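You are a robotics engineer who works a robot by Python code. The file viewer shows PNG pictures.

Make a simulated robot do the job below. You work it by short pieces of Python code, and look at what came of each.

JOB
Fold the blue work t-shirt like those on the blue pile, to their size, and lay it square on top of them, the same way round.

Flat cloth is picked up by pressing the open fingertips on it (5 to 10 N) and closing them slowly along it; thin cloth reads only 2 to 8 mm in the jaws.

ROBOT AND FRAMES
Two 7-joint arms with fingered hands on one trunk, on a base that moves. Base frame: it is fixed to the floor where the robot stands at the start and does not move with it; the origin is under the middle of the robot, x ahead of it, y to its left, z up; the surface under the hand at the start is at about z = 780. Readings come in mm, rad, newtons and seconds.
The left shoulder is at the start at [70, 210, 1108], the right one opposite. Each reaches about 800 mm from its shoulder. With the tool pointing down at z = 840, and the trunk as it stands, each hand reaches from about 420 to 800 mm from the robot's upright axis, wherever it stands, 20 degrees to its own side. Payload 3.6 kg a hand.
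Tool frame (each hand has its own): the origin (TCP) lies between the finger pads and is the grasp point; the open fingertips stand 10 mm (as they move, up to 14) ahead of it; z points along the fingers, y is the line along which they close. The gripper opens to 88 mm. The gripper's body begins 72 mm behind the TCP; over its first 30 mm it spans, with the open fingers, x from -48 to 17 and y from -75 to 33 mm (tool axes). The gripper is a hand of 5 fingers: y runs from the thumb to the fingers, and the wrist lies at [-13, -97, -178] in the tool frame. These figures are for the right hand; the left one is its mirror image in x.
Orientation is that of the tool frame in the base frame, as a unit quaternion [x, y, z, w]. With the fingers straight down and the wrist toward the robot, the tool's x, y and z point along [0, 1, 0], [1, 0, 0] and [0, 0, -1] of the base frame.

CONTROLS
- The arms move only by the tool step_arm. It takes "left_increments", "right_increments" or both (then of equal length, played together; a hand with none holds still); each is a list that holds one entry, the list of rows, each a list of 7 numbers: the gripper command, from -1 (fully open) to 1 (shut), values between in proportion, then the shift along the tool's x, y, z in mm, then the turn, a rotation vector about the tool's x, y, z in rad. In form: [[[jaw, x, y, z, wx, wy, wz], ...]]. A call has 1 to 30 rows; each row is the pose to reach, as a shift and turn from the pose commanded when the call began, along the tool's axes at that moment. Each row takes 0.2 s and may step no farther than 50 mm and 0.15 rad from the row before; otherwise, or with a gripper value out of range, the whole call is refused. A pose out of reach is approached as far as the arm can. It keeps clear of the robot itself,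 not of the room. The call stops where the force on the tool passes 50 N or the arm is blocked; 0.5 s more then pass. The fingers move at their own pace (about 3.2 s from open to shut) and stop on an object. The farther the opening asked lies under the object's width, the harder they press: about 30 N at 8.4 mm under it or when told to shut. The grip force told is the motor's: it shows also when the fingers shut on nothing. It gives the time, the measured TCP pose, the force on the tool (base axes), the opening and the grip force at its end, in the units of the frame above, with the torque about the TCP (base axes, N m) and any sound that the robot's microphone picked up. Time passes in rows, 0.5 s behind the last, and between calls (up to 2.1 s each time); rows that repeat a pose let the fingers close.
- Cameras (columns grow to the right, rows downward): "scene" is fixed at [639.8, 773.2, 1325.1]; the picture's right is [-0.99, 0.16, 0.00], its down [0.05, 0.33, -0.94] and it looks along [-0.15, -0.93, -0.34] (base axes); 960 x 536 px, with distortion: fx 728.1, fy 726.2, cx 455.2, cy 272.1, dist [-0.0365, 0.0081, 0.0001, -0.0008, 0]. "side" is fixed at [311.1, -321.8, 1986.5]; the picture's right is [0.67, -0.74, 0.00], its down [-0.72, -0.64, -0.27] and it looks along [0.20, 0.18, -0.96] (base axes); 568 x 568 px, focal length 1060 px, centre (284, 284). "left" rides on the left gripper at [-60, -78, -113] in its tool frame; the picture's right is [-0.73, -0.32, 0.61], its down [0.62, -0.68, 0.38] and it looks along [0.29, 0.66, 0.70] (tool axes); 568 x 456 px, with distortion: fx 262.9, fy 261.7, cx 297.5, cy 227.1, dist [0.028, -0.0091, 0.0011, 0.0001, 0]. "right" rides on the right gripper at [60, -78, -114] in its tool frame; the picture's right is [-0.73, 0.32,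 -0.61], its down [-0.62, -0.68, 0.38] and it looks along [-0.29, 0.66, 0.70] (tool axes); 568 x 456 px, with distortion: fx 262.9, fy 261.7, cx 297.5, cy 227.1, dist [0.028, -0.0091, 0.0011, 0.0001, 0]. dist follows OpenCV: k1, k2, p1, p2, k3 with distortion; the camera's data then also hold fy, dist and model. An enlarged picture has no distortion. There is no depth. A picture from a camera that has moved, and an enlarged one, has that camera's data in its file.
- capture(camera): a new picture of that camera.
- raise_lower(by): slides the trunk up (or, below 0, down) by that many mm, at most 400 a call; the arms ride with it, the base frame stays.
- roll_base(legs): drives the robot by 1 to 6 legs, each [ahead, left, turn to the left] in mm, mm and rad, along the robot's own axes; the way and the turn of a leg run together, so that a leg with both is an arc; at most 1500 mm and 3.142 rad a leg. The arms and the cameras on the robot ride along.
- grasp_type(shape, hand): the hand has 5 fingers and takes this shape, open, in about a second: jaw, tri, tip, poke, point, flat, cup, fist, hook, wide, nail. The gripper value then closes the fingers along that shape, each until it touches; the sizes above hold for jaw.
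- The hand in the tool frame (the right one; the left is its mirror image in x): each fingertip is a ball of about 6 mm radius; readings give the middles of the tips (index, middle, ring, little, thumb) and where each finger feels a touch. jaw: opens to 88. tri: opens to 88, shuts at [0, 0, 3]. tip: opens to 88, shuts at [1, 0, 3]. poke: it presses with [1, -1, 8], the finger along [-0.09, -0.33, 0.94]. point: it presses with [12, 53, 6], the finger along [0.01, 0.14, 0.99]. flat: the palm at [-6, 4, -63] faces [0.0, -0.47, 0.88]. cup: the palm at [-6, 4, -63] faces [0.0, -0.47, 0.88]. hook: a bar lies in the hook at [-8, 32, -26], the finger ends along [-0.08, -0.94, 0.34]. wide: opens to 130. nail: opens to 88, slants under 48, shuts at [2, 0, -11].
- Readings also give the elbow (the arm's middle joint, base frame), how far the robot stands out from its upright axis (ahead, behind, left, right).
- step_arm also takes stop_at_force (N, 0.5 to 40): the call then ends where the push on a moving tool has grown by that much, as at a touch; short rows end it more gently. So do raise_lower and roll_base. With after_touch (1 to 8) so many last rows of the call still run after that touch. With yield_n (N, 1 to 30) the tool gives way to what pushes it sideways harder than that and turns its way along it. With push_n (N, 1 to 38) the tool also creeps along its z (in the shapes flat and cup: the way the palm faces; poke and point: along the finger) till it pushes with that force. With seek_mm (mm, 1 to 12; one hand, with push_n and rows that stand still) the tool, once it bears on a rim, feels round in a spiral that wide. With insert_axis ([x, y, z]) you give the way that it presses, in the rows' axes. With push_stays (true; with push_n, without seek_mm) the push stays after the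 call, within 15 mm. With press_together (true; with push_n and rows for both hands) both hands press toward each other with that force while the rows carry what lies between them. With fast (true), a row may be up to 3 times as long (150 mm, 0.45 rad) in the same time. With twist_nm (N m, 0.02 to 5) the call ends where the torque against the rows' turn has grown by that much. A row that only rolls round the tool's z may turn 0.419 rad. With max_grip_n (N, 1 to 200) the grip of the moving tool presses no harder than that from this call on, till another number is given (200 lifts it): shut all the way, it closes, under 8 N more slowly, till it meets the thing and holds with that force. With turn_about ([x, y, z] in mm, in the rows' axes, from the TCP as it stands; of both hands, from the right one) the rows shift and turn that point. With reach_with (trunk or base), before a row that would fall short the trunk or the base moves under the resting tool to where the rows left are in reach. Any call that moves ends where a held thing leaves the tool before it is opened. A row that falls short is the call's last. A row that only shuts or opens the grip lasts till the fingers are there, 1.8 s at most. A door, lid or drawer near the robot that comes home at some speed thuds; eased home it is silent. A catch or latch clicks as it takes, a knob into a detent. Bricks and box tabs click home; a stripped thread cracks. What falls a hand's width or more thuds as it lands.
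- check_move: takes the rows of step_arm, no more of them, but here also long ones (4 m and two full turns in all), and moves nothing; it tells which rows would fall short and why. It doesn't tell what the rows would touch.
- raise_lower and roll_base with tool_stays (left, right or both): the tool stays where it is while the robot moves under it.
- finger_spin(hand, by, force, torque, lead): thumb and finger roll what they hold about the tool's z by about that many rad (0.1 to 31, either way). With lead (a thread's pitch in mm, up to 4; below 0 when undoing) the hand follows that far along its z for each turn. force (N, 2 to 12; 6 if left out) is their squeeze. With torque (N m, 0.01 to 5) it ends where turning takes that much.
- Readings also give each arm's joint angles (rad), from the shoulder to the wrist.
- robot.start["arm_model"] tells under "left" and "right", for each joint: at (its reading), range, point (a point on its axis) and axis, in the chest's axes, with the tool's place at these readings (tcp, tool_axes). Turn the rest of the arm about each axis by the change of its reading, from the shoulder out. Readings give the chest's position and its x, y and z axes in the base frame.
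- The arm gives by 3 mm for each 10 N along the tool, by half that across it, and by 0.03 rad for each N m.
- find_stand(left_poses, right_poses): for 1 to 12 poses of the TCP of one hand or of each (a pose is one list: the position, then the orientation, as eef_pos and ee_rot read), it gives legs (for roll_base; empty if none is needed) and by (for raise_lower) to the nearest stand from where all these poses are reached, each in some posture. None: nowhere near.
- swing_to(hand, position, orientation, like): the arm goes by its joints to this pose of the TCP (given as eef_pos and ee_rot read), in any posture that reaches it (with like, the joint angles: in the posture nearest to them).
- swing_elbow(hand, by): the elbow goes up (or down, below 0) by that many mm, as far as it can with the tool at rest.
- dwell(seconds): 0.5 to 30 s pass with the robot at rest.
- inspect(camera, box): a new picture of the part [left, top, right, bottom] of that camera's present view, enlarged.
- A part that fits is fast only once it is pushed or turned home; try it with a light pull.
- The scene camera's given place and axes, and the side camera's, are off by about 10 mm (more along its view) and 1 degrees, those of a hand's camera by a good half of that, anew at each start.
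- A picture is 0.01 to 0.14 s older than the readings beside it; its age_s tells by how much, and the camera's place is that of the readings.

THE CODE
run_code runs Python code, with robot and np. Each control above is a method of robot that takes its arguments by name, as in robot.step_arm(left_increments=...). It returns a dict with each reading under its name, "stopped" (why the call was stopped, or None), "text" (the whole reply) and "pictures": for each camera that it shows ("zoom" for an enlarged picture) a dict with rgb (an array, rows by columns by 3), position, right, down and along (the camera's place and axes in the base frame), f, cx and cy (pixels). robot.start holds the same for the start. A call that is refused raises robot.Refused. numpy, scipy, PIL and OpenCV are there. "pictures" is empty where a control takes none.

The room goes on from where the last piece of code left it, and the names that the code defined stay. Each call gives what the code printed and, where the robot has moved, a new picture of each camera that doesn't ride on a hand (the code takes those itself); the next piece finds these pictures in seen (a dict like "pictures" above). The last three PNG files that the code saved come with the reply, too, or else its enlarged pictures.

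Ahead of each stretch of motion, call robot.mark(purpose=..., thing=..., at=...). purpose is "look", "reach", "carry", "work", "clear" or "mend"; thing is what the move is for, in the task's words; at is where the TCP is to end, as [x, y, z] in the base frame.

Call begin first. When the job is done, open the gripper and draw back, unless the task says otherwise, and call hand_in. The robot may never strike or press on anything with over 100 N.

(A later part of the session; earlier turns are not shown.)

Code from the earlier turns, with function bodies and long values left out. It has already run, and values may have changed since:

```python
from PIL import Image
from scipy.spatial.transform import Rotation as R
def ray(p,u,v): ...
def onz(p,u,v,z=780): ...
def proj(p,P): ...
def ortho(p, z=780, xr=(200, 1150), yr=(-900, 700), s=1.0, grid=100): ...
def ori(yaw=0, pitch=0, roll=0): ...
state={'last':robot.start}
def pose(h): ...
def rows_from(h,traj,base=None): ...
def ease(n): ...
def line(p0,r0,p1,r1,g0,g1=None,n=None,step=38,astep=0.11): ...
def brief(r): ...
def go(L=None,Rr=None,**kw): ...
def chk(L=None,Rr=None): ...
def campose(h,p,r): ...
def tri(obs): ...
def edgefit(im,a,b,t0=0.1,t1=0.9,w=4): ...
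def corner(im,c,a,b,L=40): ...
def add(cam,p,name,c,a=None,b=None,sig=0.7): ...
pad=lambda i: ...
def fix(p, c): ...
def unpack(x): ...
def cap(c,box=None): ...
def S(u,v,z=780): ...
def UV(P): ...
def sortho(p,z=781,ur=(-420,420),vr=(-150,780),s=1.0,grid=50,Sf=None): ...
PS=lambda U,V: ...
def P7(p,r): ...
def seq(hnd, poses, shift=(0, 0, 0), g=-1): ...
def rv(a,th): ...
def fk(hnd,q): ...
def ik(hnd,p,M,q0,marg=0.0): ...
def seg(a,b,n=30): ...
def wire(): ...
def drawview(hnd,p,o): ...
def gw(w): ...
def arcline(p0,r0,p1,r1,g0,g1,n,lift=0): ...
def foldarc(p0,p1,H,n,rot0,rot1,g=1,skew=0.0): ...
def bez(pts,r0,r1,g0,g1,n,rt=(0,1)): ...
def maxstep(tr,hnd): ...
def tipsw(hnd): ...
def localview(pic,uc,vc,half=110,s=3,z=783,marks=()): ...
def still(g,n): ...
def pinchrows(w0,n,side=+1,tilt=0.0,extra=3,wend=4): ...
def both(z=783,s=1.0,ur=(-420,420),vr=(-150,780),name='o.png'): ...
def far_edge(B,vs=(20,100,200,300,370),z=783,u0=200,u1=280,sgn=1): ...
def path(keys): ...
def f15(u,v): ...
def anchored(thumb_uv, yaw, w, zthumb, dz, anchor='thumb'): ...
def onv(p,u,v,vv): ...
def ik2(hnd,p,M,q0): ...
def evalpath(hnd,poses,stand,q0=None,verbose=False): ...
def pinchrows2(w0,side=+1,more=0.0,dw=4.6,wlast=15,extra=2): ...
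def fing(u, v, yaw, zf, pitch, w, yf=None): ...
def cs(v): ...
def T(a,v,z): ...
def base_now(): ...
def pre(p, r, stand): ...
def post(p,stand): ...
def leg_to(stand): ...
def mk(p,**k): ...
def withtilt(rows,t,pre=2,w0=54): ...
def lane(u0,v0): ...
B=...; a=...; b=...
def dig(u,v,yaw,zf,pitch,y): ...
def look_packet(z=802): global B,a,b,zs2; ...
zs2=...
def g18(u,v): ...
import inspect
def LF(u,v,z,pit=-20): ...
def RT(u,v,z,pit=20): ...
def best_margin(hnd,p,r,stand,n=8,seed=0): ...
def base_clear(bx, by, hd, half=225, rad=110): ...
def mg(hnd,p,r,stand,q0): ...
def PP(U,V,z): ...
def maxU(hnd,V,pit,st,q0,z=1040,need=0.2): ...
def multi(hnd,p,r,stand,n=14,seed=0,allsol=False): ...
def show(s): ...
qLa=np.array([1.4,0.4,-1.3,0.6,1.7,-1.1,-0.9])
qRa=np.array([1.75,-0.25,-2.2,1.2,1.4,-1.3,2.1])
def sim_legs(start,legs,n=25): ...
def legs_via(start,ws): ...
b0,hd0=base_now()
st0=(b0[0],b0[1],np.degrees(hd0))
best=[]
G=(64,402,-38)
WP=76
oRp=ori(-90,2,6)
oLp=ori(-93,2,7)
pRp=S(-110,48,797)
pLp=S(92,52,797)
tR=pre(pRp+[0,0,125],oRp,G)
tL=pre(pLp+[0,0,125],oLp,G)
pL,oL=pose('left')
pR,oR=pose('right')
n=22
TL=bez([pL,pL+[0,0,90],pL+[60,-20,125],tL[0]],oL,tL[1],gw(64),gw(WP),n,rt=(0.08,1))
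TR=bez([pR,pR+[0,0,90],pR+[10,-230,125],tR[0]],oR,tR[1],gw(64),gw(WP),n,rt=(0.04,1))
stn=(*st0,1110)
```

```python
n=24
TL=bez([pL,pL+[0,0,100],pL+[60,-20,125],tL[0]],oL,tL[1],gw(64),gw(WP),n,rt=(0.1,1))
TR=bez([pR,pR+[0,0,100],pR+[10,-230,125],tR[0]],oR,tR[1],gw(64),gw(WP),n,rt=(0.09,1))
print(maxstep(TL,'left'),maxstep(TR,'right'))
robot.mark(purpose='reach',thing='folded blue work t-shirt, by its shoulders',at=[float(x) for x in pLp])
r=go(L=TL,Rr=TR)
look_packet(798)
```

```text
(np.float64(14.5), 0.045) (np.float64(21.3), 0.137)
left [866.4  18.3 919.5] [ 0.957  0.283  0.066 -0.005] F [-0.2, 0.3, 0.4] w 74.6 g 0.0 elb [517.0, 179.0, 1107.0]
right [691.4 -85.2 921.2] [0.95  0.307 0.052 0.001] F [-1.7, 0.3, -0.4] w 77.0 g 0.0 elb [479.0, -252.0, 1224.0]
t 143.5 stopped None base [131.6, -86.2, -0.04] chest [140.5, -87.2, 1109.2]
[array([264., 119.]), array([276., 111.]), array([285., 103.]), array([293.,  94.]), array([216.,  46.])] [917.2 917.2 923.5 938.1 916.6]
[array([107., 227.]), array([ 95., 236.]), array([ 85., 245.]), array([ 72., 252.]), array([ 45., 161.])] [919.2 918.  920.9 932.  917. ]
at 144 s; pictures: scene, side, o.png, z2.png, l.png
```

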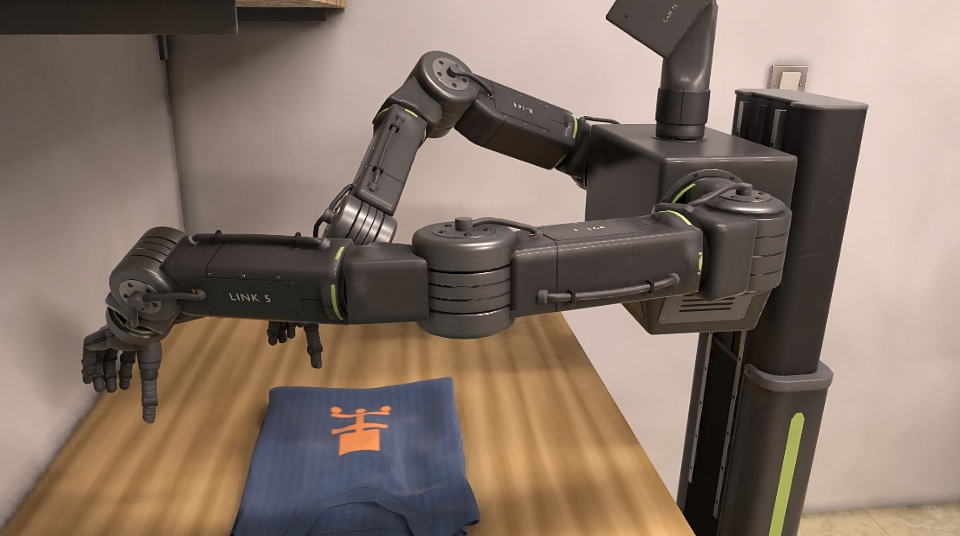

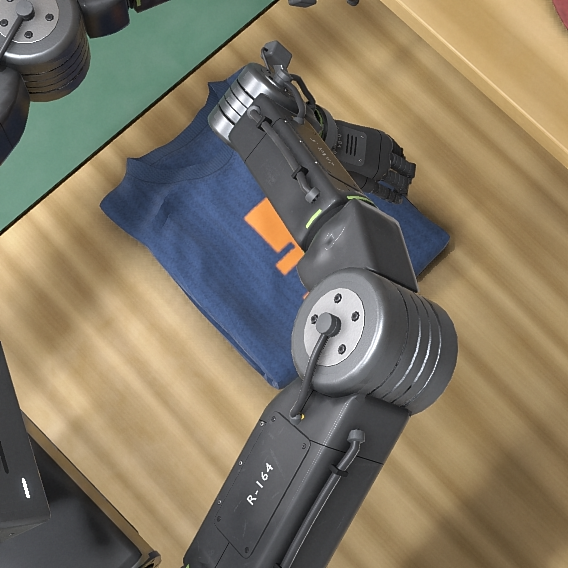

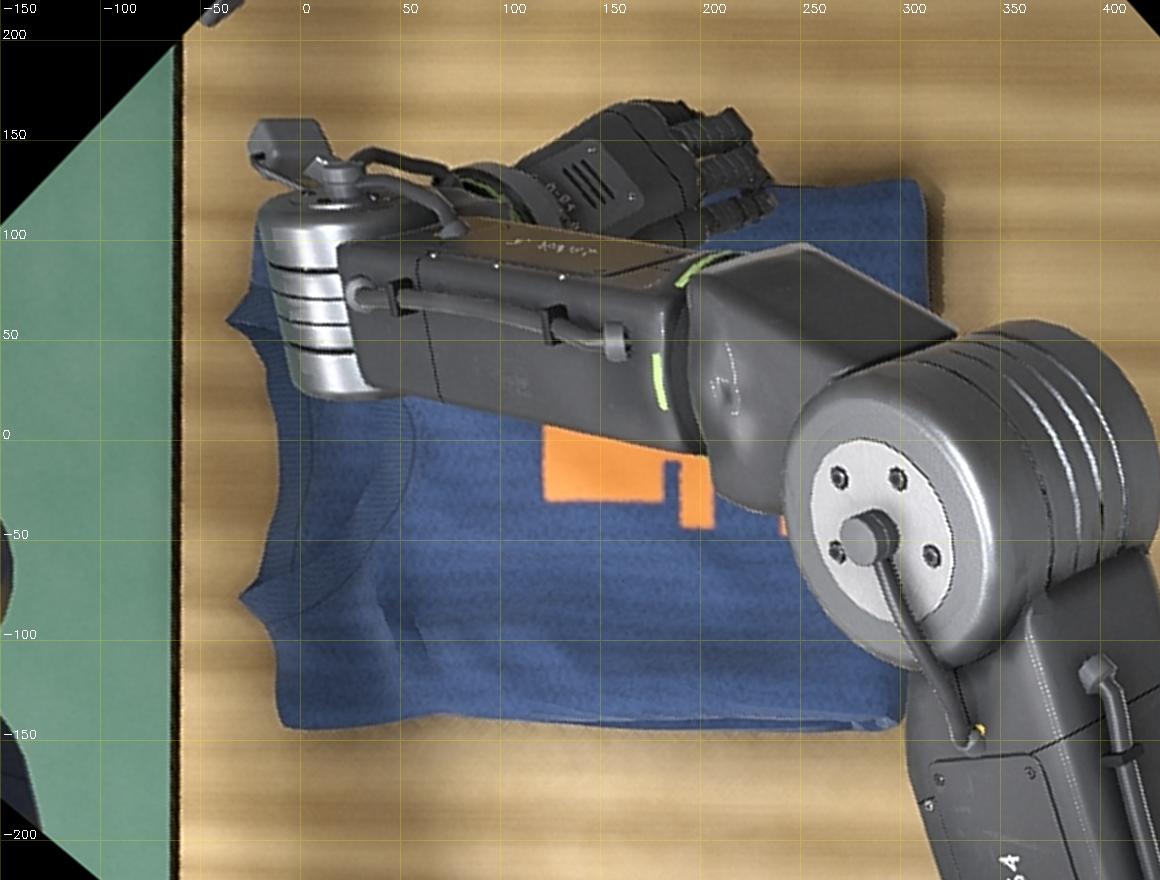

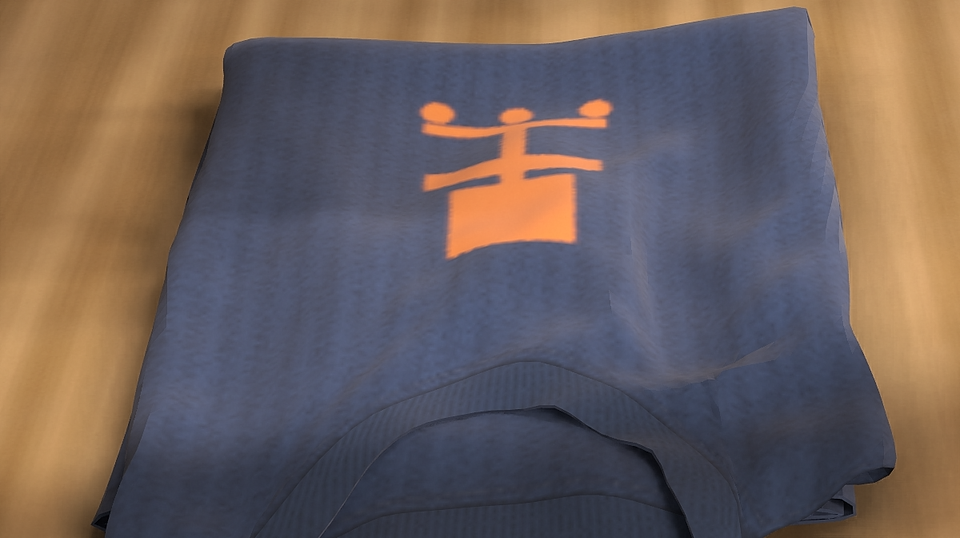

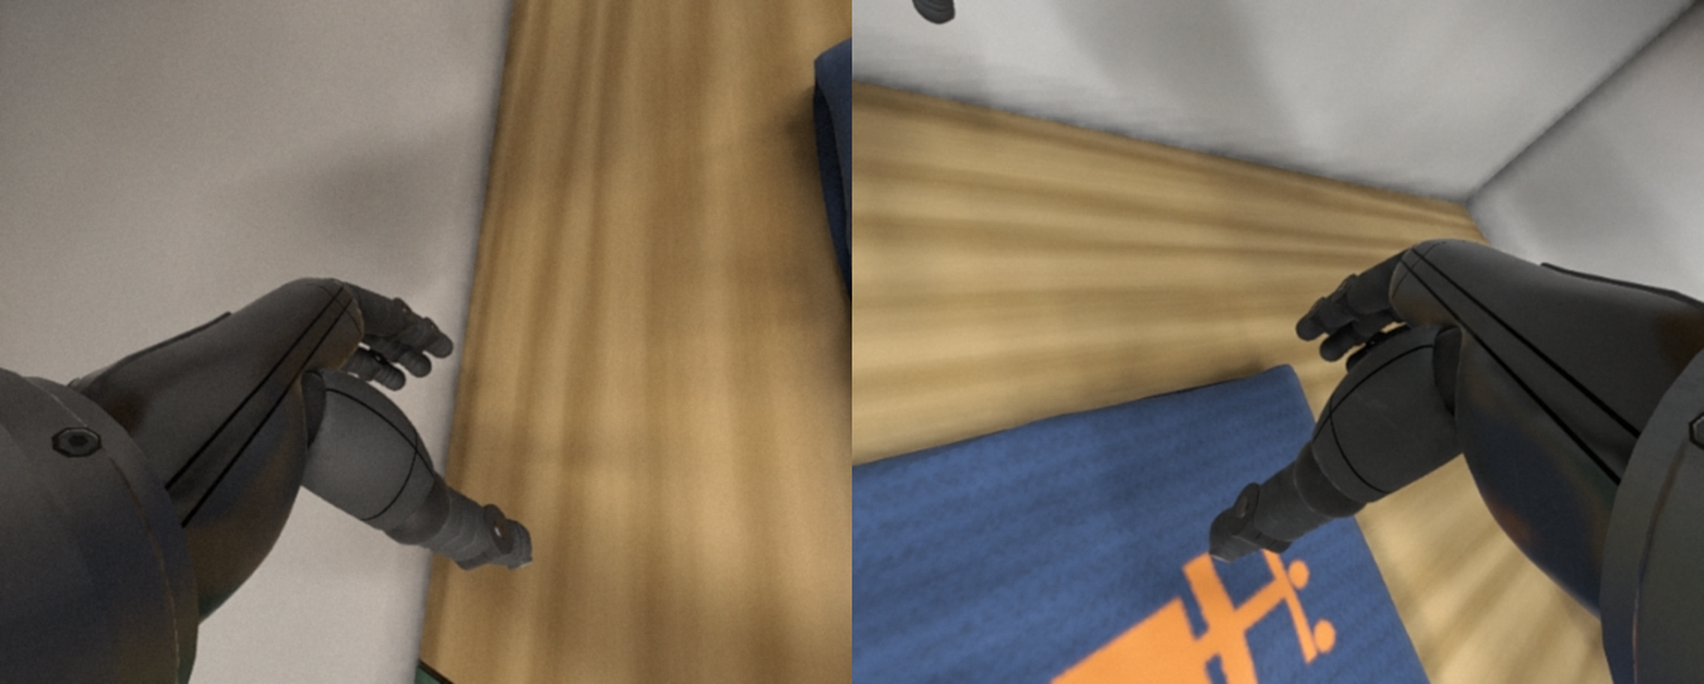

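```python
for nm,px in [('far hem',(91,526)),('near hem',(856,517)),('near hem in',(793,527))]:
    print(nm,UV(onz(zs2,*px,z=782)).round(1))
b0,hd0=base_now(); st0=(b0[0],b0[1],np.degrees(hd0))
lg=legs_via(st0,[(-35,10,-4),(60,402,-38)]); print(np.round(lg,3))
r=robot.roll_base(legs=lg); state['last']=r; brief(r)
look_packet(798)
```

```text
far hem [134.3   7.4]
near hem [-130.2  -10.4]
near hem in [-107.8  -13.7]
[[-1.71635e+02  8.69150e+01 -3.00000e-02]
 [-5.25580e+01  4.05938e+02 -5.93000e-01]]
left [723.6  67.9 920.1] [ 0.998 -0.021  0.064  0.014] F [0.2, -0.8, 0.1] w 74.8 g 0.0 elb [533.0, 402.0, 1108.0]
right [521.2  84.3 921. ] [0.999 0.003 0.051 0.016] F [-1.0, 0.0, -0.4] w 77.0 g 0.0 elb [252.0, 72.0, 1224.0]
t 147.4 stopped None base [68.0, 405.5, -0.662] chest [71.3, 402.4, 1109.2]
[array([92., 85.]), array([106.,  86.]), array([119.,  85.]), array([130.,  82.]), array([95., -2.])] [917.7 917.6 923.9 938.6 917.3]
[array([-98.,  83.]), array([-114.,   83.]), array([-126.,   85.]), array([-141.,   83.]), array([-110.,   -7.])] [919.  917.7 920.6 931.6 916.9]
at 147 s; pictures: scene, side, o.png, z2.png, l.png
```

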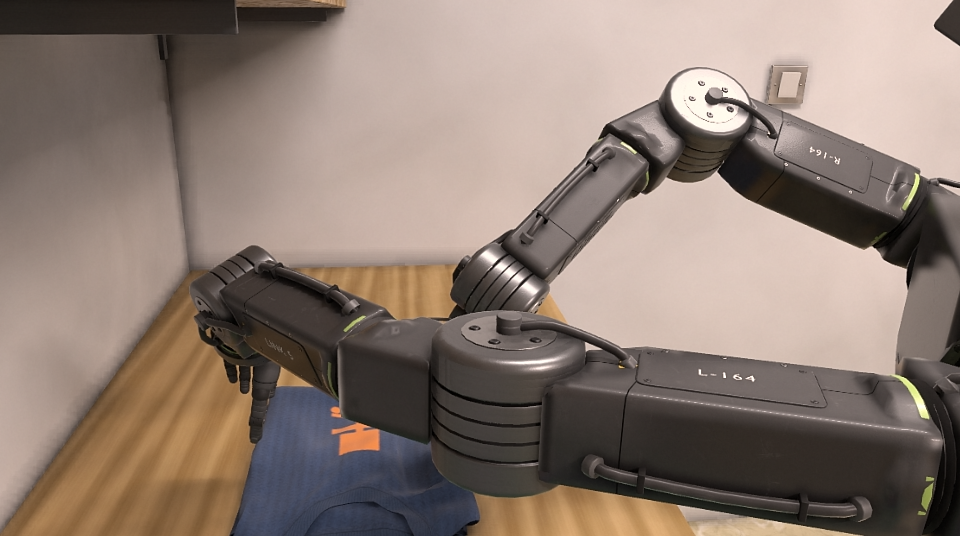

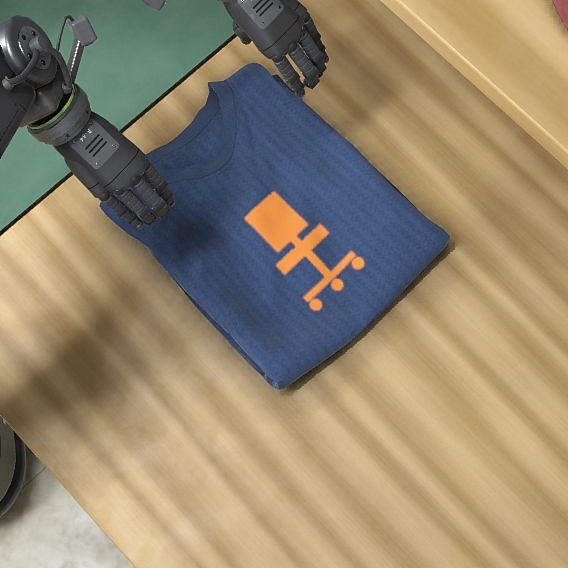

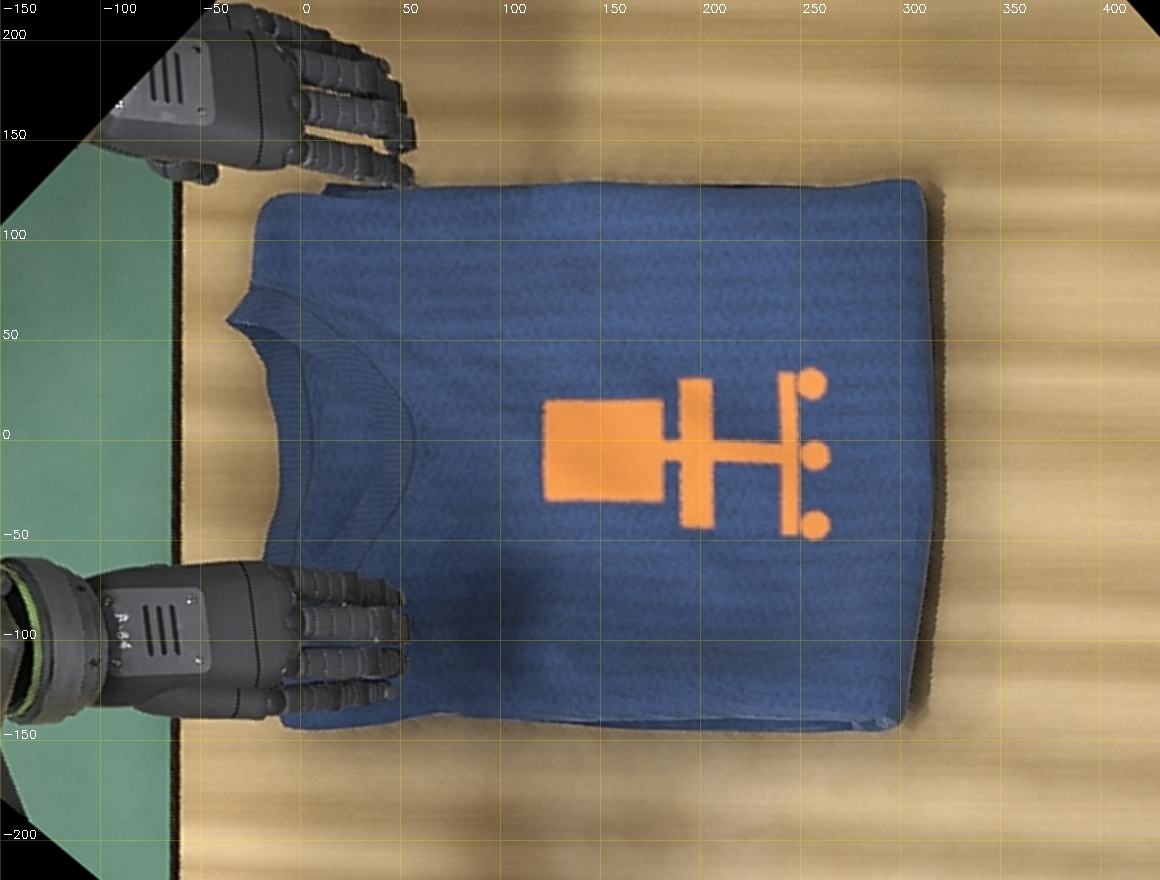

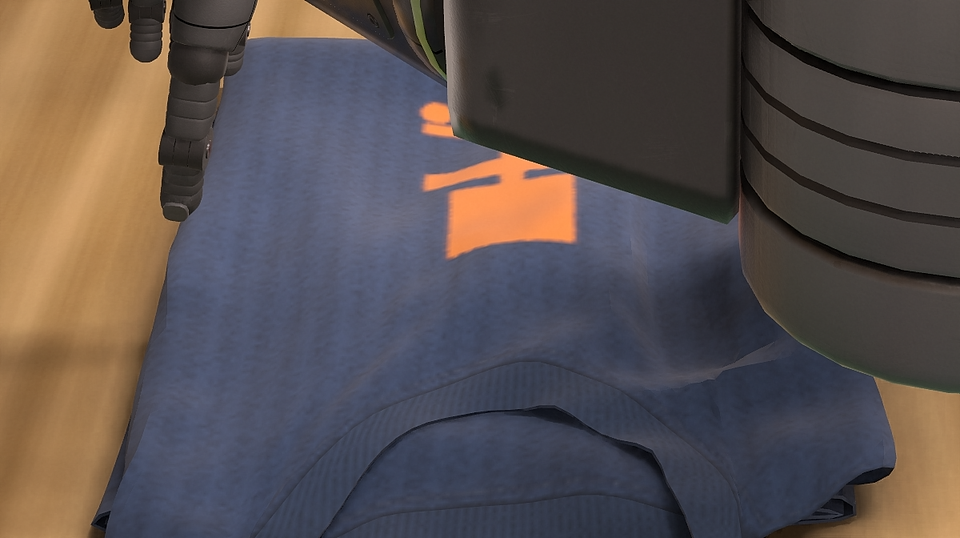

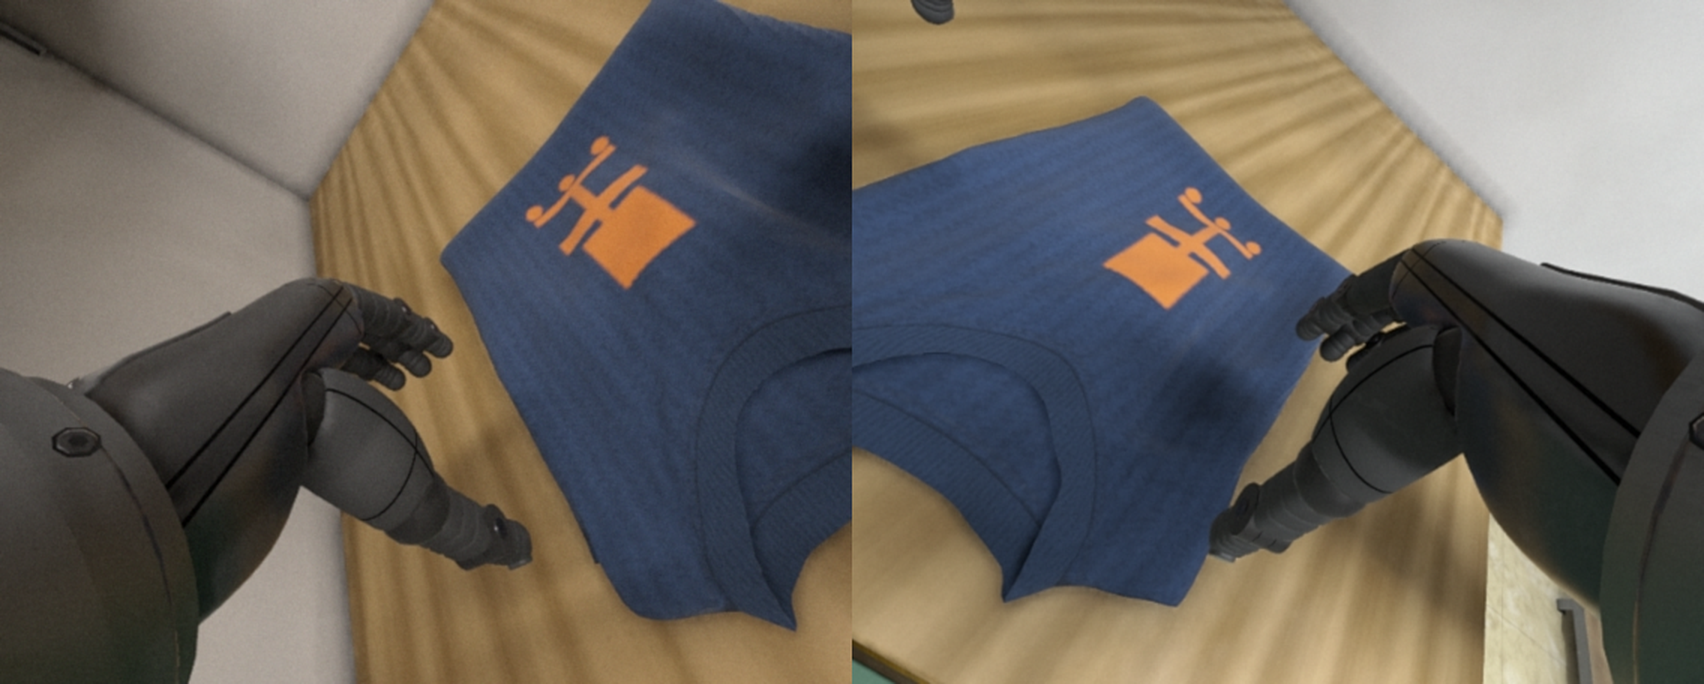

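```python
F={'far neck':dict(a=(795,629),B=(209,82)),'near neck':dict(b=(1005,601)),'near shoulder':dict(b=(1175,604)),
   'far fold':dict(a=(443,257),b=(1141,97)),'print TL(far)':dict(a=(628,289),b=(1104,263)),'print TR(near)':dict(a=(696,222),b=(1170,309)),
   'wheel far':dict(a=(534,215),b=(1192,194)),'wheel mid':dict(a=(567,184),b=(1222,225)),'wheel near':dict(a=(600,146),b=(1252,248)),'far hem':dict(a=(597,563))}
for k,d in F.items():
    obs=[]
    if 'a' in d: obs.append((a,d['a'][0]/1.5,d['a'][1]/1.5))
    if 'b' in d: obs.append((b,(d['b'][0]-852)/1.5,d['b'][1]/1.5))
    if 'B' in d: obs.append((B,*d['B']))
    if len(obs)>1: X,e=tri(obs); print(k,UV(X).round(1),X[2].round(1),e)
    else: print(k,[UV(onz(*obs[0],z=z)).round(1) for z in (783,795)])
Image.fromarray(np.hstack([sortho(a,z=795,ur=(-190,170),vr=(-90,350),s=1.8),sortho(b,z=795,ur=(-190,170),vr=(-90,350),s=1.8)])).save('o.png')
oRp=ori(-92,2,6); oLp=ori(-94,2,7)
def thumb_pose(u,v,zf,o,w): return S(u,v,zf+6)-o.apply([0,-(6+w/2),2.0])
pLp=thumb_pose(93,18,796,oLp,WP); pRp=thumb_pose(-108,8,796,oRp,WP); print(pLp,pRp,UV(pLp),UV(pRp))
c=chk(L=line(*pose('left'),pLp+[0,0,70],oLp,gw(WP),n=4),Rr=line(*pose('right'),pRp+[0,0,70],oRp,gw(WP),n=4))
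b0,hd0=base_now(); st=(b0[0],b0[1],np.degrees(hd0),1030)
print(evalpath('left',[(pLp-[0,0,10],oLp)],st,verbose=True),evalpath('right',[(pRp-[0,0,10],oRp)],st,verbose=True))
```

```text
far neck [ 70.1 -51.1] 762.5 [array([-2.3,  0.2]), array([-0.9,  0.5])]
near neck [array([-75.5, -36.8]), array([-75.3, -37. ])]
near shoulder [array([-145.8,   -4.6]), array([-142.3,   -6.4])]
far fold [121.1 300.5] 802.8 [array([-0.3, -0.3]), array([-0.3,  0.4])]
print TL(far) [ 15.9 124. ] 802.7 [array([-1.7, -2.1]), array([-2.1,  1.7])]
print TR(near) [-35.5 126.4] 806.0 [array([-1.4, -1.6]), array([-1.3,  1.3])]
wheel far [ 28.3 257.8] 788.9 [array([-0.7, -0.8]), array([-0.7,  0.8])]
wheel mid [ -8.5 260.2] 783.1 [array([-0.3, -0.4]), array([-0.3,  0.4])]
wheel near [-44.2 252.6] 792.0 [array([-0.3, -0.4]), array([-0.3,  0.3])]
far hem [array([133.,   3.]), array([127.3,   1.1])]
[719.35549711  47.65479957 805.51946089] [521.08780007  71.39907626 805.52340997] [92.72052619 61.90370473] [-106.71242946   51.88539329]
every row is in reach
left fingertips at the last pose, as now bent (base frame): [[711.0, 5.0, 874.0], [726.0, 4.0, 874.0], [739.0, 4.0, 880.0], [751.0, 5.0, 895.0], [723.0, 93.0, 872.0]]
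right fingertips at the last pose, as now bent (base frame): [[526.0, 28.0, 874.0], [511.0, 29.0, 874.0], [497.0, 30.0, 875.0], [483.0, 32.0, 887.0], [524.0, 118.0, 871.0]]
   left [719.  48. 796.] [ 1.43  0.08 -1.19  0.23  1.68 -1.01 -1.04] 3.8 0.2 elbow [492. 341. 997.]
   right [521.  71. 796.] [ 1.96 -0.18 -2.34  1.34  1.61 -1.29  2.41] 0.1 0.12 elbow [ 264.   86. 1125.]
X4j4 0.12j6
at 147 s; pictures: scene, side, o.png
```

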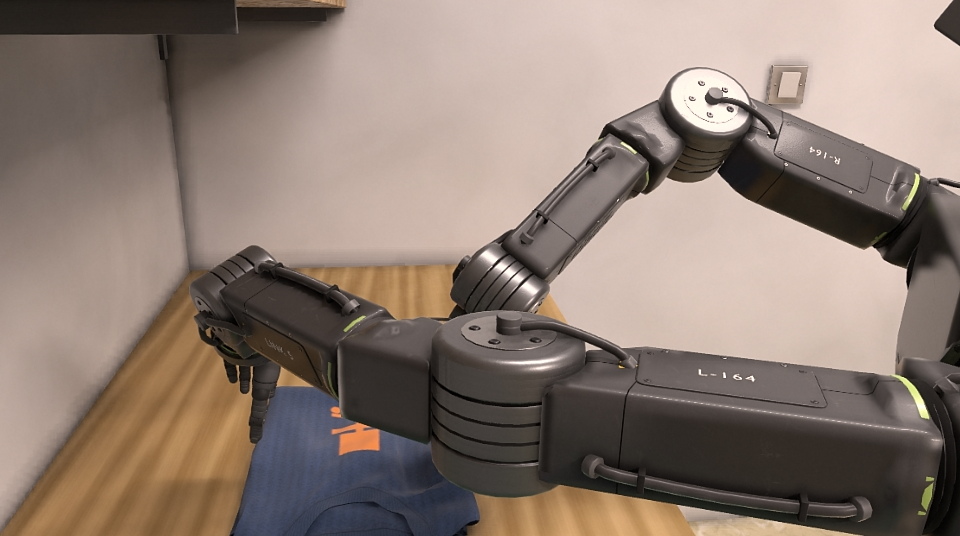

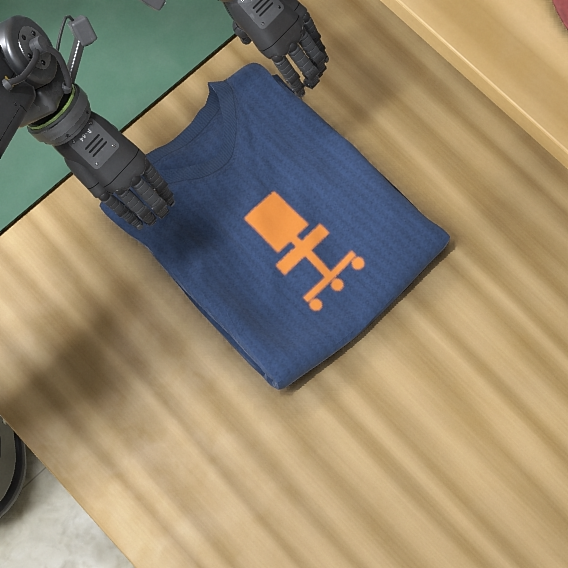

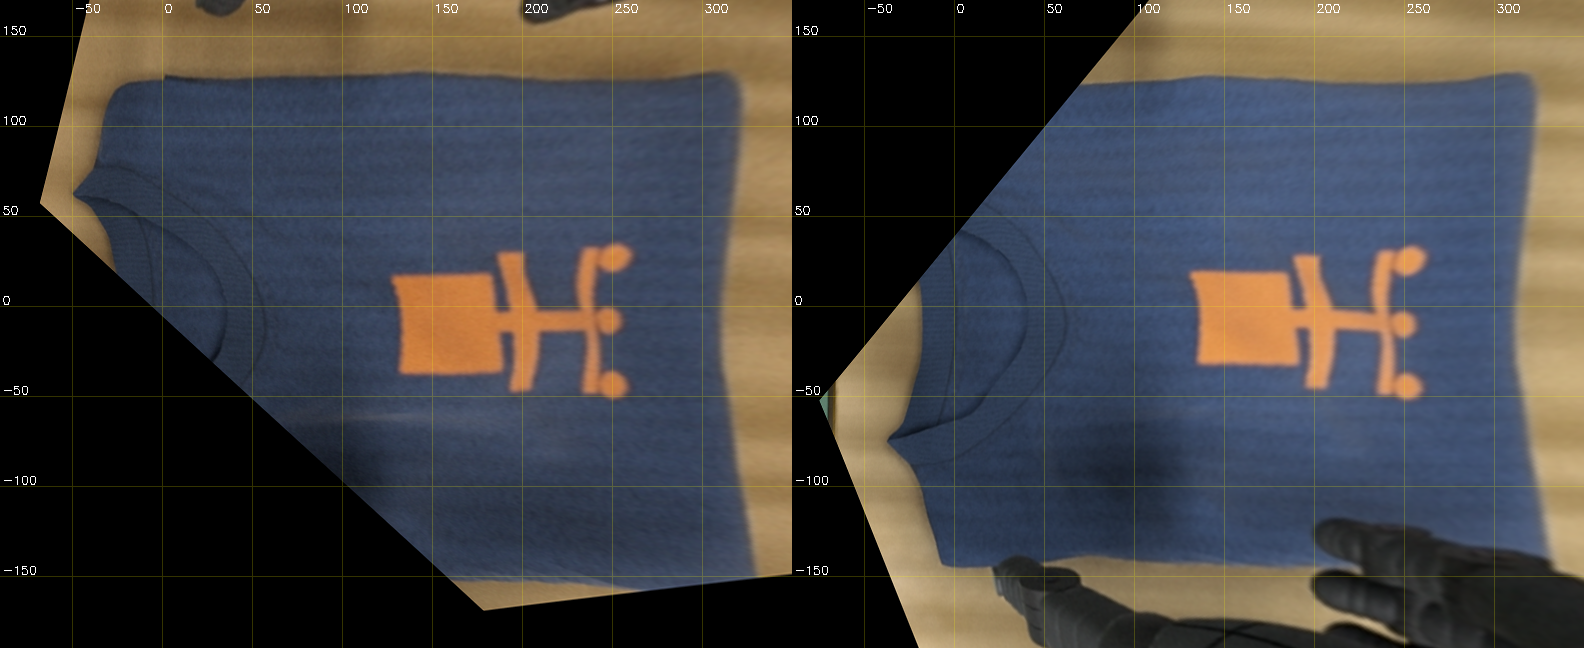

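```python
for zc in (995,1010):
  for yl,rl in [(-94,7),(-92,10),(-90,10),(-92,12)]:
    o=ori(yl,2,rl); p=thumb_pose(91,16,788,o,WP); st=(b0[0],b0[1],np.degrees(hd0),zc)
    m1,q1=mg('left',p,o,st,np.array(state['last']['left_joint angles'])); print(zc,yl,rl,round(m1,2),q1.round(2))
print(state['last']['left_joint angles'],state['last']['right_joint angles'])
print(state['last']['left_fingertips'],state['last']['right_fingertips'])
```

```text
995 -94 7 0.34 [ 1.51  0.16 -1.45  0.37  1.9  -1.01 -0.94]
995 -92 10 0.5 [ 1.51  0.25 -1.51  0.58  1.82 -0.92 -0.78]
995 -90 10 0.52 [ 1.51  0.25 -1.52  0.6   1.79 -0.9  -0.72]
995 -92 12 0.54 [ 1.51  0.28 -1.53  0.66  1.78 -0.88 -0.73]
1010 -94 7 0.31 [ 1.48  0.15 -1.44  0.35  1.89 -0.99 -0.97]
1010 -92 10 0.52 [ 1.48  0.24 -1.5   0.56  1.81 -0.9  -0.8 ]
1010 -90 10 0.53 [ 1.49  0.25 -1.51  0.59  1.79 -0.88 -0.74]
1010 -92 12 0.55 [ 1.49  0.27 -1.52  0.64  1.77 -0.86 -0.75]
[1.571, 0.332, -1.628, 0.675, 1.963, -0.927, -0.777] [2.018, -0.117, -2.194, 1.414, 1.573, -1.412, 2.372]
[[-5.4, 43.7, 2.8], [9.1, 44.7, 4.8], [22.1, 43.8, 0.1], [35.4, 41.5, -13.0], [0.1, -43.5, 1.7]] [[5.9, 44.6, 4.1], [-9.8, 43.5, 3.7], [-22.2, 44.3, -0.4], [-35.7, 41.8, -13.0], [0.5, -45.7, 2.7]]
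at 147 s; pictures: none, as the robot has not moved
```

```python
oRp=ori(-92,2,6); oLp=ori(-92,2,8.5)
pLp=thumb_pose(90,17,797,oLp,WP); pRp=thumb_pose(-108,8,797,oRp,WP)
robot.mark(purpose='reach',thing='folded blue work t-shirt, by its shoulders',at=[float(x) for x in pLp])
r=go(L=line(*pose('left'),pLp+[0,0,108],oLp,gw(WP),n=3),Rr=line(*pose('right'),pRp+[0,0,108],oRp,gw(WP),n=3))
okk=np.linalg.norm(pose('left')[0]-pLp-[0,0,108])<6 and np.linalg.norm(pose('right')[0]-pRp-[0,0,108])<6
if okk:
    r=robot.raise_lower(by=-108); state['last']=r; brief(r)
look_packet(798); print(r['text'])
```

```text
left [718.6  49.6 914.3] [ 0.997 -0.016  0.075  0.02 ] F [0.0, 0.0, 0.6] w 74.8 g 0.0 elb [526.0, 387.0, 1103.0]
right [522.   73.  914.5] [ 0.998 -0.015  0.053  0.018] F [-1.1, 1.7, -0.8] w 77.0 g 0.1 elb [252.0, 68.0, 1219.0]
t 148.6 stopped None base [68.0, 405.5, -0.662] chest [71.7, 403.4, 1109.2]
left [718.3  49.6 806.9] [ 0.997 -0.016  0.075  0.02 ] F [-0.4, -0.4, 0.5] w 74.8 g 0.1 elb [525.0, 387.0, 997.0]
right [521.5  73.  807.5] [ 0.998 -0.015  0.053  0.018] F [-1.0, 1.6, 0.1] w 77.0 g 0.1 elb [252.0, 69.0, 1112.0]
t 150.7 stopped None base [68.0, 405.5, -0.662] chest [71.3, 403.6, 1001.5]
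[array([ 88., 104.]), array([103., 104.]), array([115., 103.]), array([126., 100.]), array([90., 17.])] [805.  805.2 811.8 826.6 803.6]
[array([-98.,  95.]), array([-114.,   94.]), array([-127.,   95.]), array([-142.,   93.]), array([-107.,    5.])] [805.6 804.3 807.1 818.1 803.3]
time_s: 150.7
left_eef_pos: [718.3, 49.6, 806.9]
left_ee_rot: [0.997, -0.016, 0.075, 0.02]
left_ft_force: [-0.4, -0.4, 0.5]
left_ft_torque: [0.09, -0.01, 0.04]
left_width: 74.8
left_gripper_force: 0.1
left_shape: jaw
left_fingertips: [[-5.4, 43.7, 2.8], [9.1, 44.7, 4.8], [22.1, 43.8, 0.1], [35.4, 41.5, -13.0], [0.1, -43.5, 1.7]]
left_joint angles: [1.562, 0.274, -1.642, 0.628, 1.958, -0.887, -0.77]
left_elbow: [525.0, 387.0, 997.0]
right_eef_pos: [521.5, 73.0, 807.5]
right_ee_rot: [0.998, -0.015, 0.053, 0.018]
right_ft_force: [-1.0, 1.6, 0.1]
right_ft_torque: [-0.16, -0.11, 0.03]
right_width: 77.0
right_gripper_force: 0.1
right_shape: jaw
right_fingertips: [[5.9, 44.6, 4.1], [-9.8, 43.5, 3.7], [-22.2, 44.3, -0.4], [-35.7, 41.8, -13.0], [0.5, -45.7, 2.7]]
right_joint angles: [2.002, -0.11, -2.215, 1.393, 1.573, -1.407, 2.382]
right_elbow: [252.0, 69.0, 1112.0]
trunk travel left (down, up): [-537.0, 403.0]
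robot x, y, heading: [68.0, 405.5, -0.662]
stands out: [790.0, 270.0, 330.0, 270.0]
chest position: [71.3, 403.6, 1001.5]
chest axes: [[0.7906, -0.6123, -0.0038], [0.6123, 0.7906, -0.0007], [0.0035, -0.0018, 1.0]]
at 151 s; pictures: scene, side, o.png, z2.png, l.png
```

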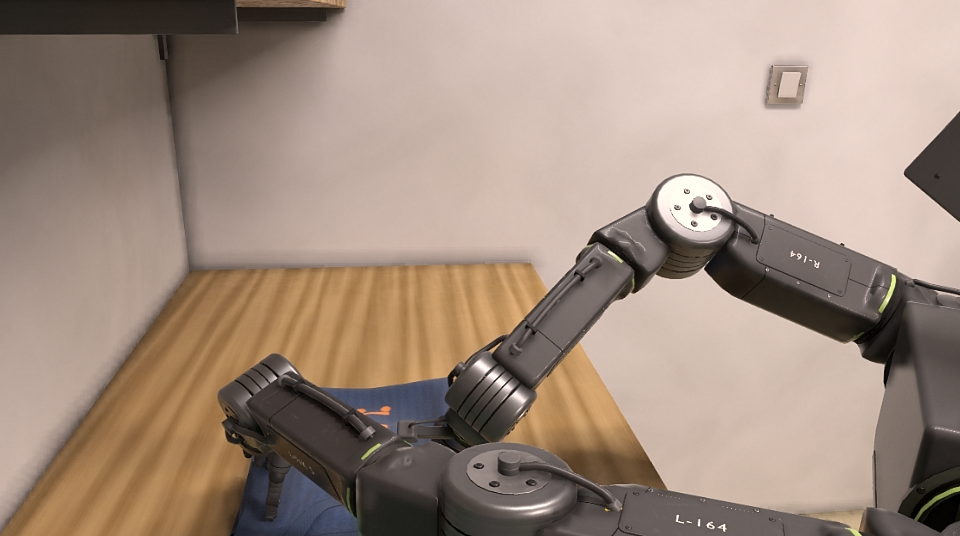

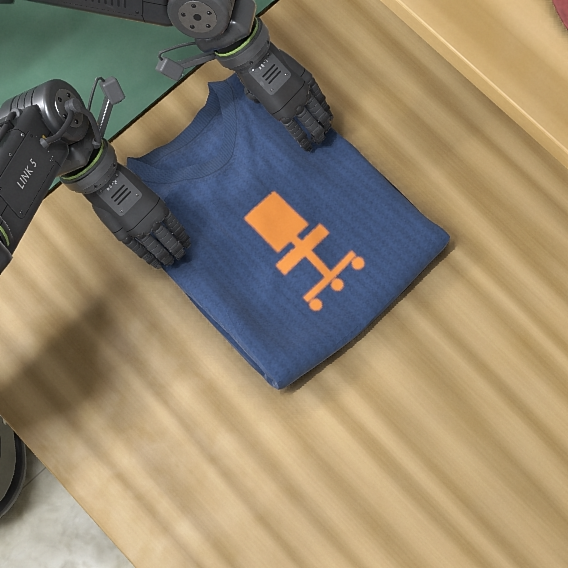

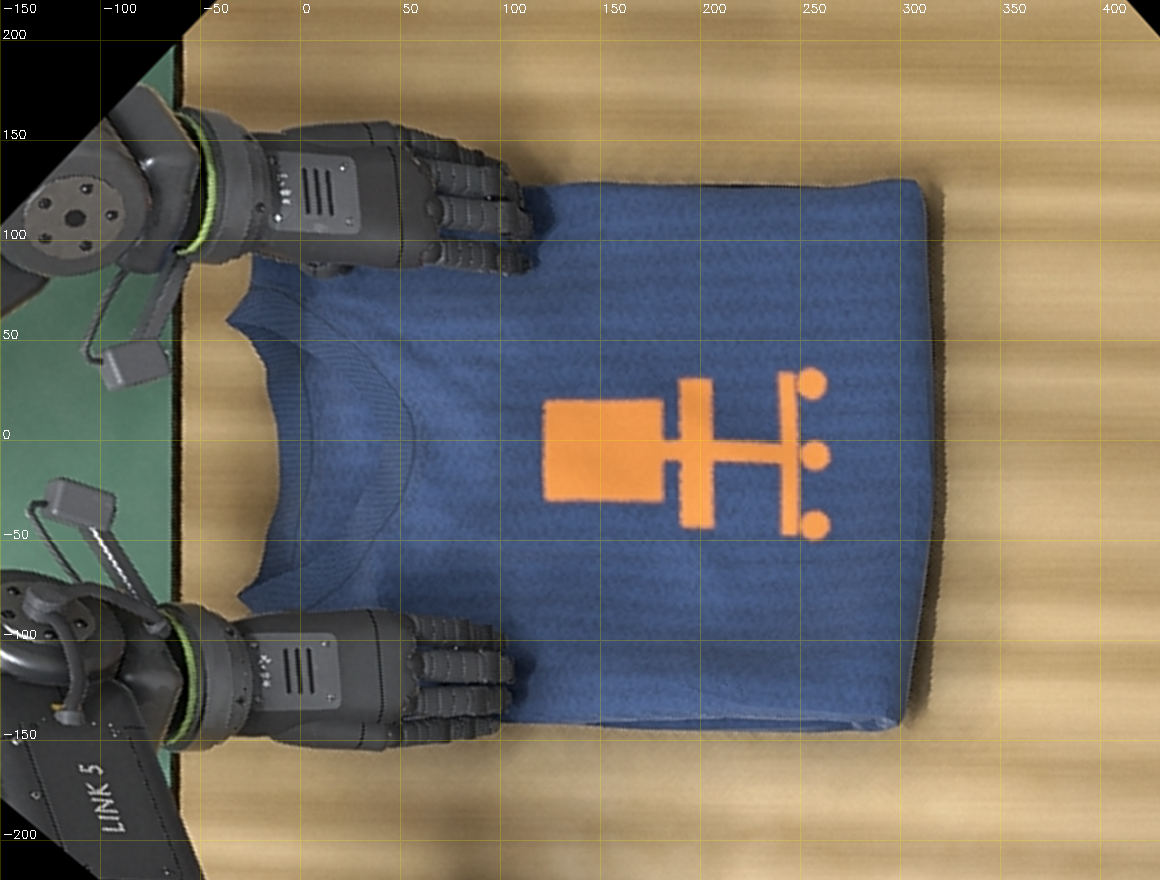

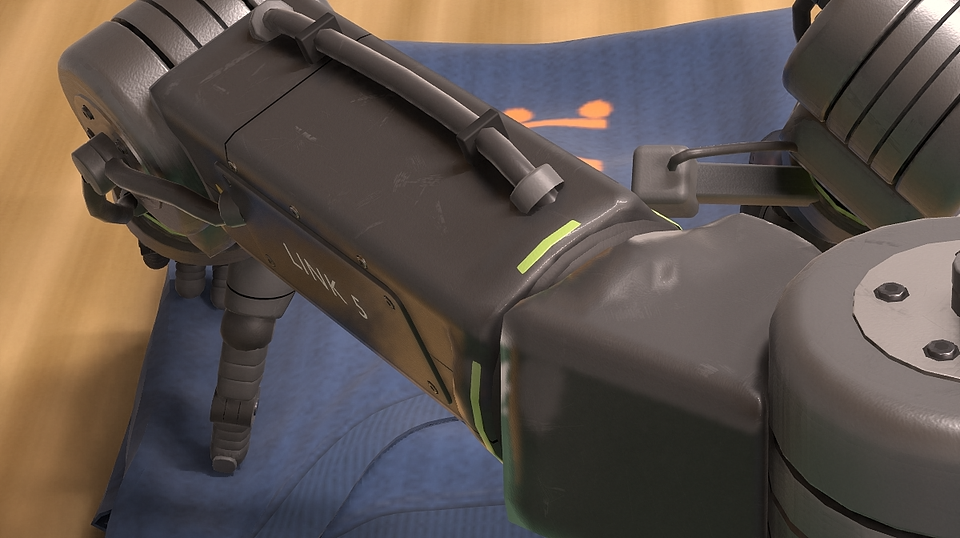

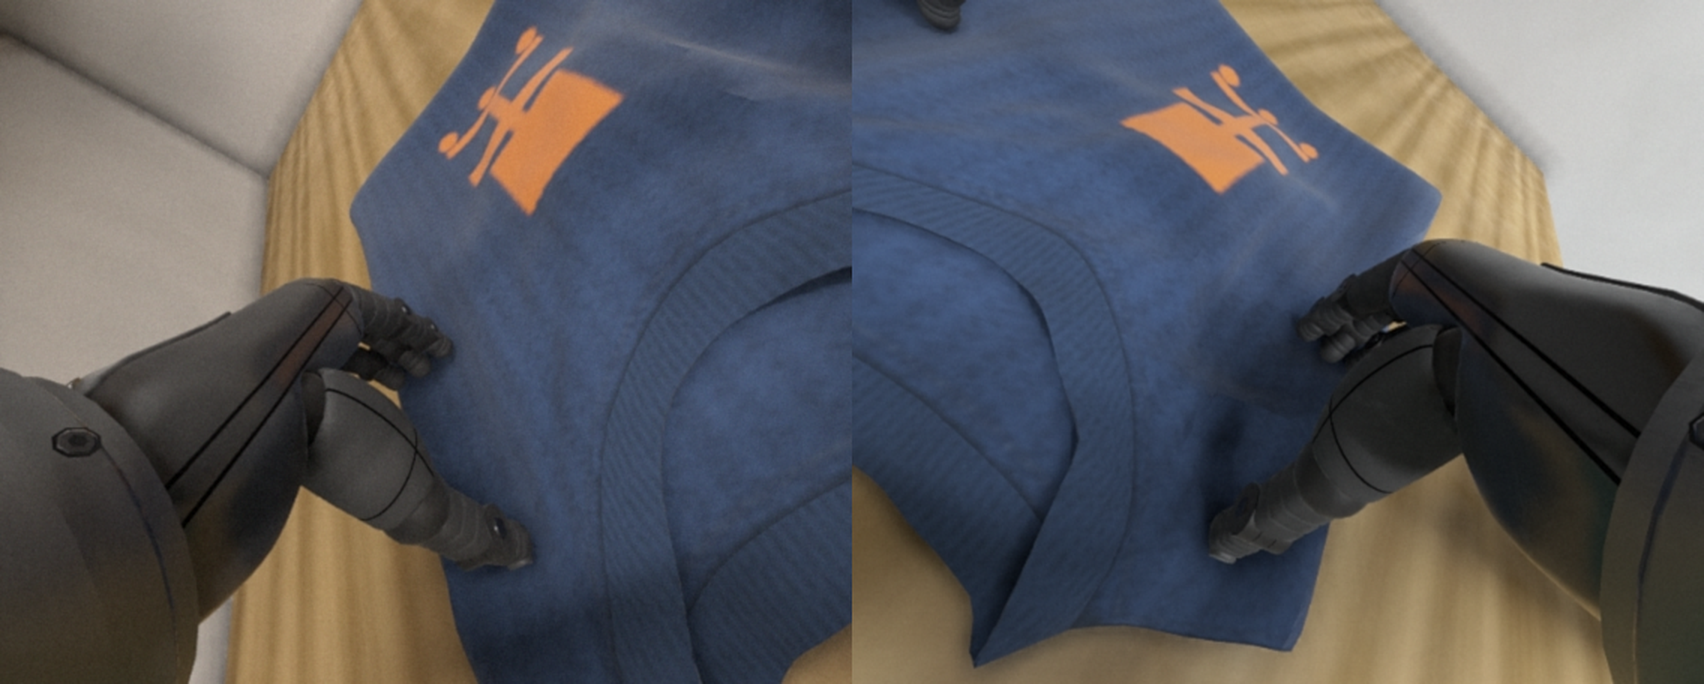

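```python
r0=state['last']
r=robot.step_arm(left_increments=still(gw(WP),5),right_increments=still(gw(WP),5),push_n=8); state['last']=r; brief(r)
def share(r,r0):
    for hnd in ['left','right']:
        F=np.array(r[hnd+'_ft_force'])-r0[hnd+'_ft_force']; T=np.array(r[hnd+'_ft_torque'])-r0[hnd+'_ft_torque']
        p,o=pose(hnd); Fl=o.inv().apply(F); Tl=o.inv().apply(T)*1000
        print(hnd,'F',Fl.round(1),'T',Tl.round(),'y of load',round((Tl[0]+9*Fl[1])/Fl[2],1),'x',round((-Tl[1]+9*Fl[0])/Fl[2],1),'tips z',(tipsw(hnd)[:,2]-6).round(1),[UV(t).round().tolist() for t in tipsw(hnd)])
share(r,r0); print([l for l in r['text'].split('\n') if 'touch' in l or 'feel' in l])
```

```text
left [719.3  49.4 797.8] [ 0.997 -0.016  0.076  0.02 ] F [-0.5, 0.0, 4.3] w 75.5 g 0.0 elb [523.0, 382.0, 990.0]
right [521.7  72.3 798.9] [ 0.998 -0.015  0.053  0.018] F [-1.0, 0.8, 4.4] w 76.3 g 0.0 elb [255.0, 68.0, 1106.0]
t 152.0 stopped None base [68.0, 405.5, -0.662] chest [70.0, 404.2, 1001.6]
left F [ 0.5 -0.3 -3.8] T [ -20. -101.   44.] y of load 6.0 x -27.9 tips z [789.8 790.1 796.7 812.  787.9] [[89.0, 104.0], [104.0, 105.0], [116.0, 103.0], [127.0, 101.0], [91.0, 16.0]]
right F [ 0.5  0.9 -4.2] T [ 143. -135.   31.] y of load -35.8 x -32.9 tips z [791.  790.5 792.5 803.5 789. ] [[-98.0, 95.0], [-113.0, 96.0], [-127.0, 96.0], [-141.0, 94.0], [-107.0, 6.0]]
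[]
at 152 s; pictures: scene, side
```

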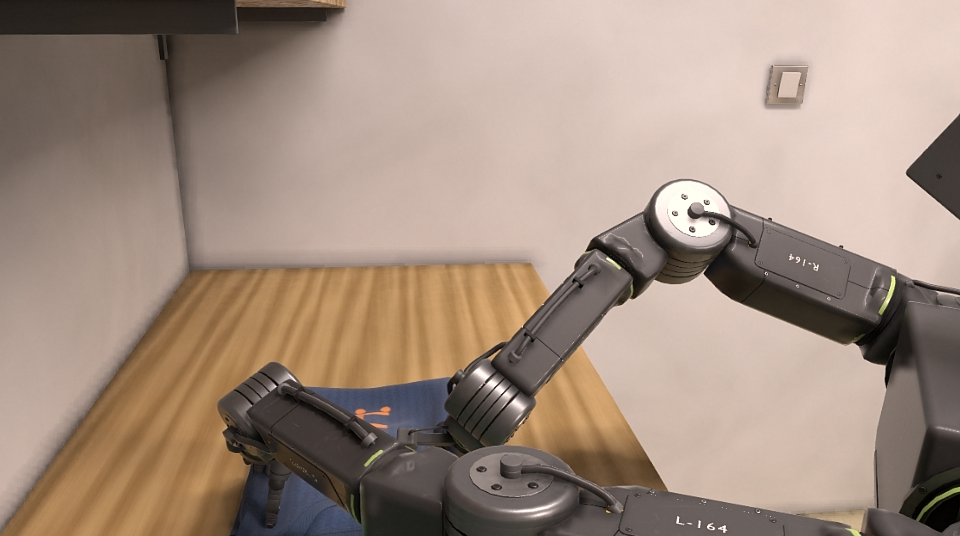

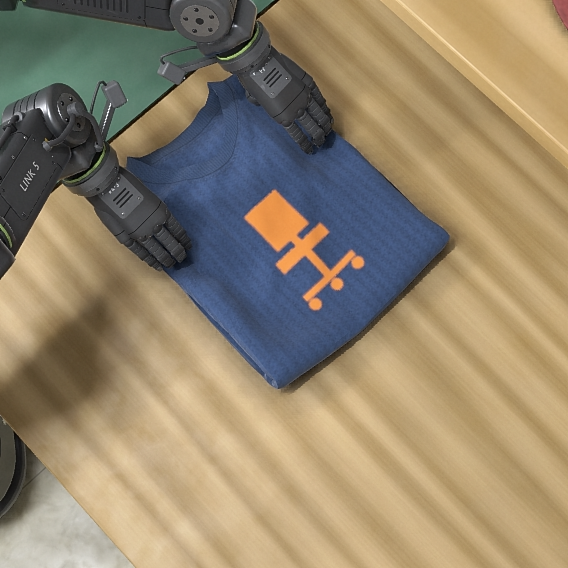

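```python
r=robot.dwell(seconds=0.5); state['last']=r; share(r,r0); print(r['text'])
```

```text
left F [ 0.2 -0.2 -4.1] T [ -19. -101.   34.] y of load 5.0 x -25.0 tips z [789.6 789.9 796.5 811.8 787.6] [[89.0, 104.0], [104.0, 104.0], [116.0, 103.0], [127.0, 101.0], [91.0, 16.0]]
right F [ 0.3  0.6 -4.7] T [ 144. -115.   32.] y of load -31.9 x -25.3 tips z [790.7 790.2 792.2 803.2 788.7] [[-98.0, 96.0], [-113.0, 96.0], [-127.0, 96.0], [-141.0, 94.0], [-107.0, 6.0]]
time_s: 152.5
left_eef_pos: [719.3, 49.5, 797.6]
left_ee_rot: [0.997, -0.015, 0.076, 0.02]
left_ft_force: [-0.8, 0.0, 4.6]
left_mean force: [-0.56, -0.2, 4.48]
left_ft_torque: [0.08, 0.09, 0.0]
left_width: 75.7
left_gripper_force: 0.0
left_shape: jaw
left_fingertips: [[-5.5, 43.6, 2.8], [9.1, 44.7, 4.8], [22.1, 43.8, 0.1], [35.9, 42.6, -13.3], [0.0, -44.7, 2.3]]
left_joint angles: [1.539, 0.253, -1.63, 0.583, 1.96, -0.885, -0.801]
left_elbow: [522.0, 381.0, 990.0]
right_eef_pos: [521.8, 72.1, 798.6]
right_ee_rot: [0.998, -0.015, 0.053, 0.018]
right_ft_force: [-1.2, 1.2, 4.8]
right_mean force: [-1.12, 1.05, 4.79]
right_ft_torque: [-0.01, 0.0, 0.01]
right_width: 74.4
right_gripper_force: 0.1
right_shape: jaw
right_fingertips: [[5.9, 44.6, 4.1], [-9.2, 44.3, 3.0], [-22.2, 44.3, -0.4], [-35.7, 41.8, -13.0], [0.1, -45.3, 2.4]]
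right_joint angles: [1.979, -0.115, -2.224, 1.379, 1.56, -1.398, 2.386]
right_elbow: [255.0, 68.0, 1105.0]
trunk travel left (down, up): [-537.0, 403.0]
robot x, y, heading: [68.0, 405.5, -0.662]
stands out: [790.0, 270.0, 320.0, 270.0]
chest position: [70.0, 404.4, 1001.5]
chest axes: [[0.7906, -0.6123, -0.0022], [0.6123, 0.7906, -0.0004], [0.002, -0.001, 1.0]]
at 153 s; pictures: scene, side
```

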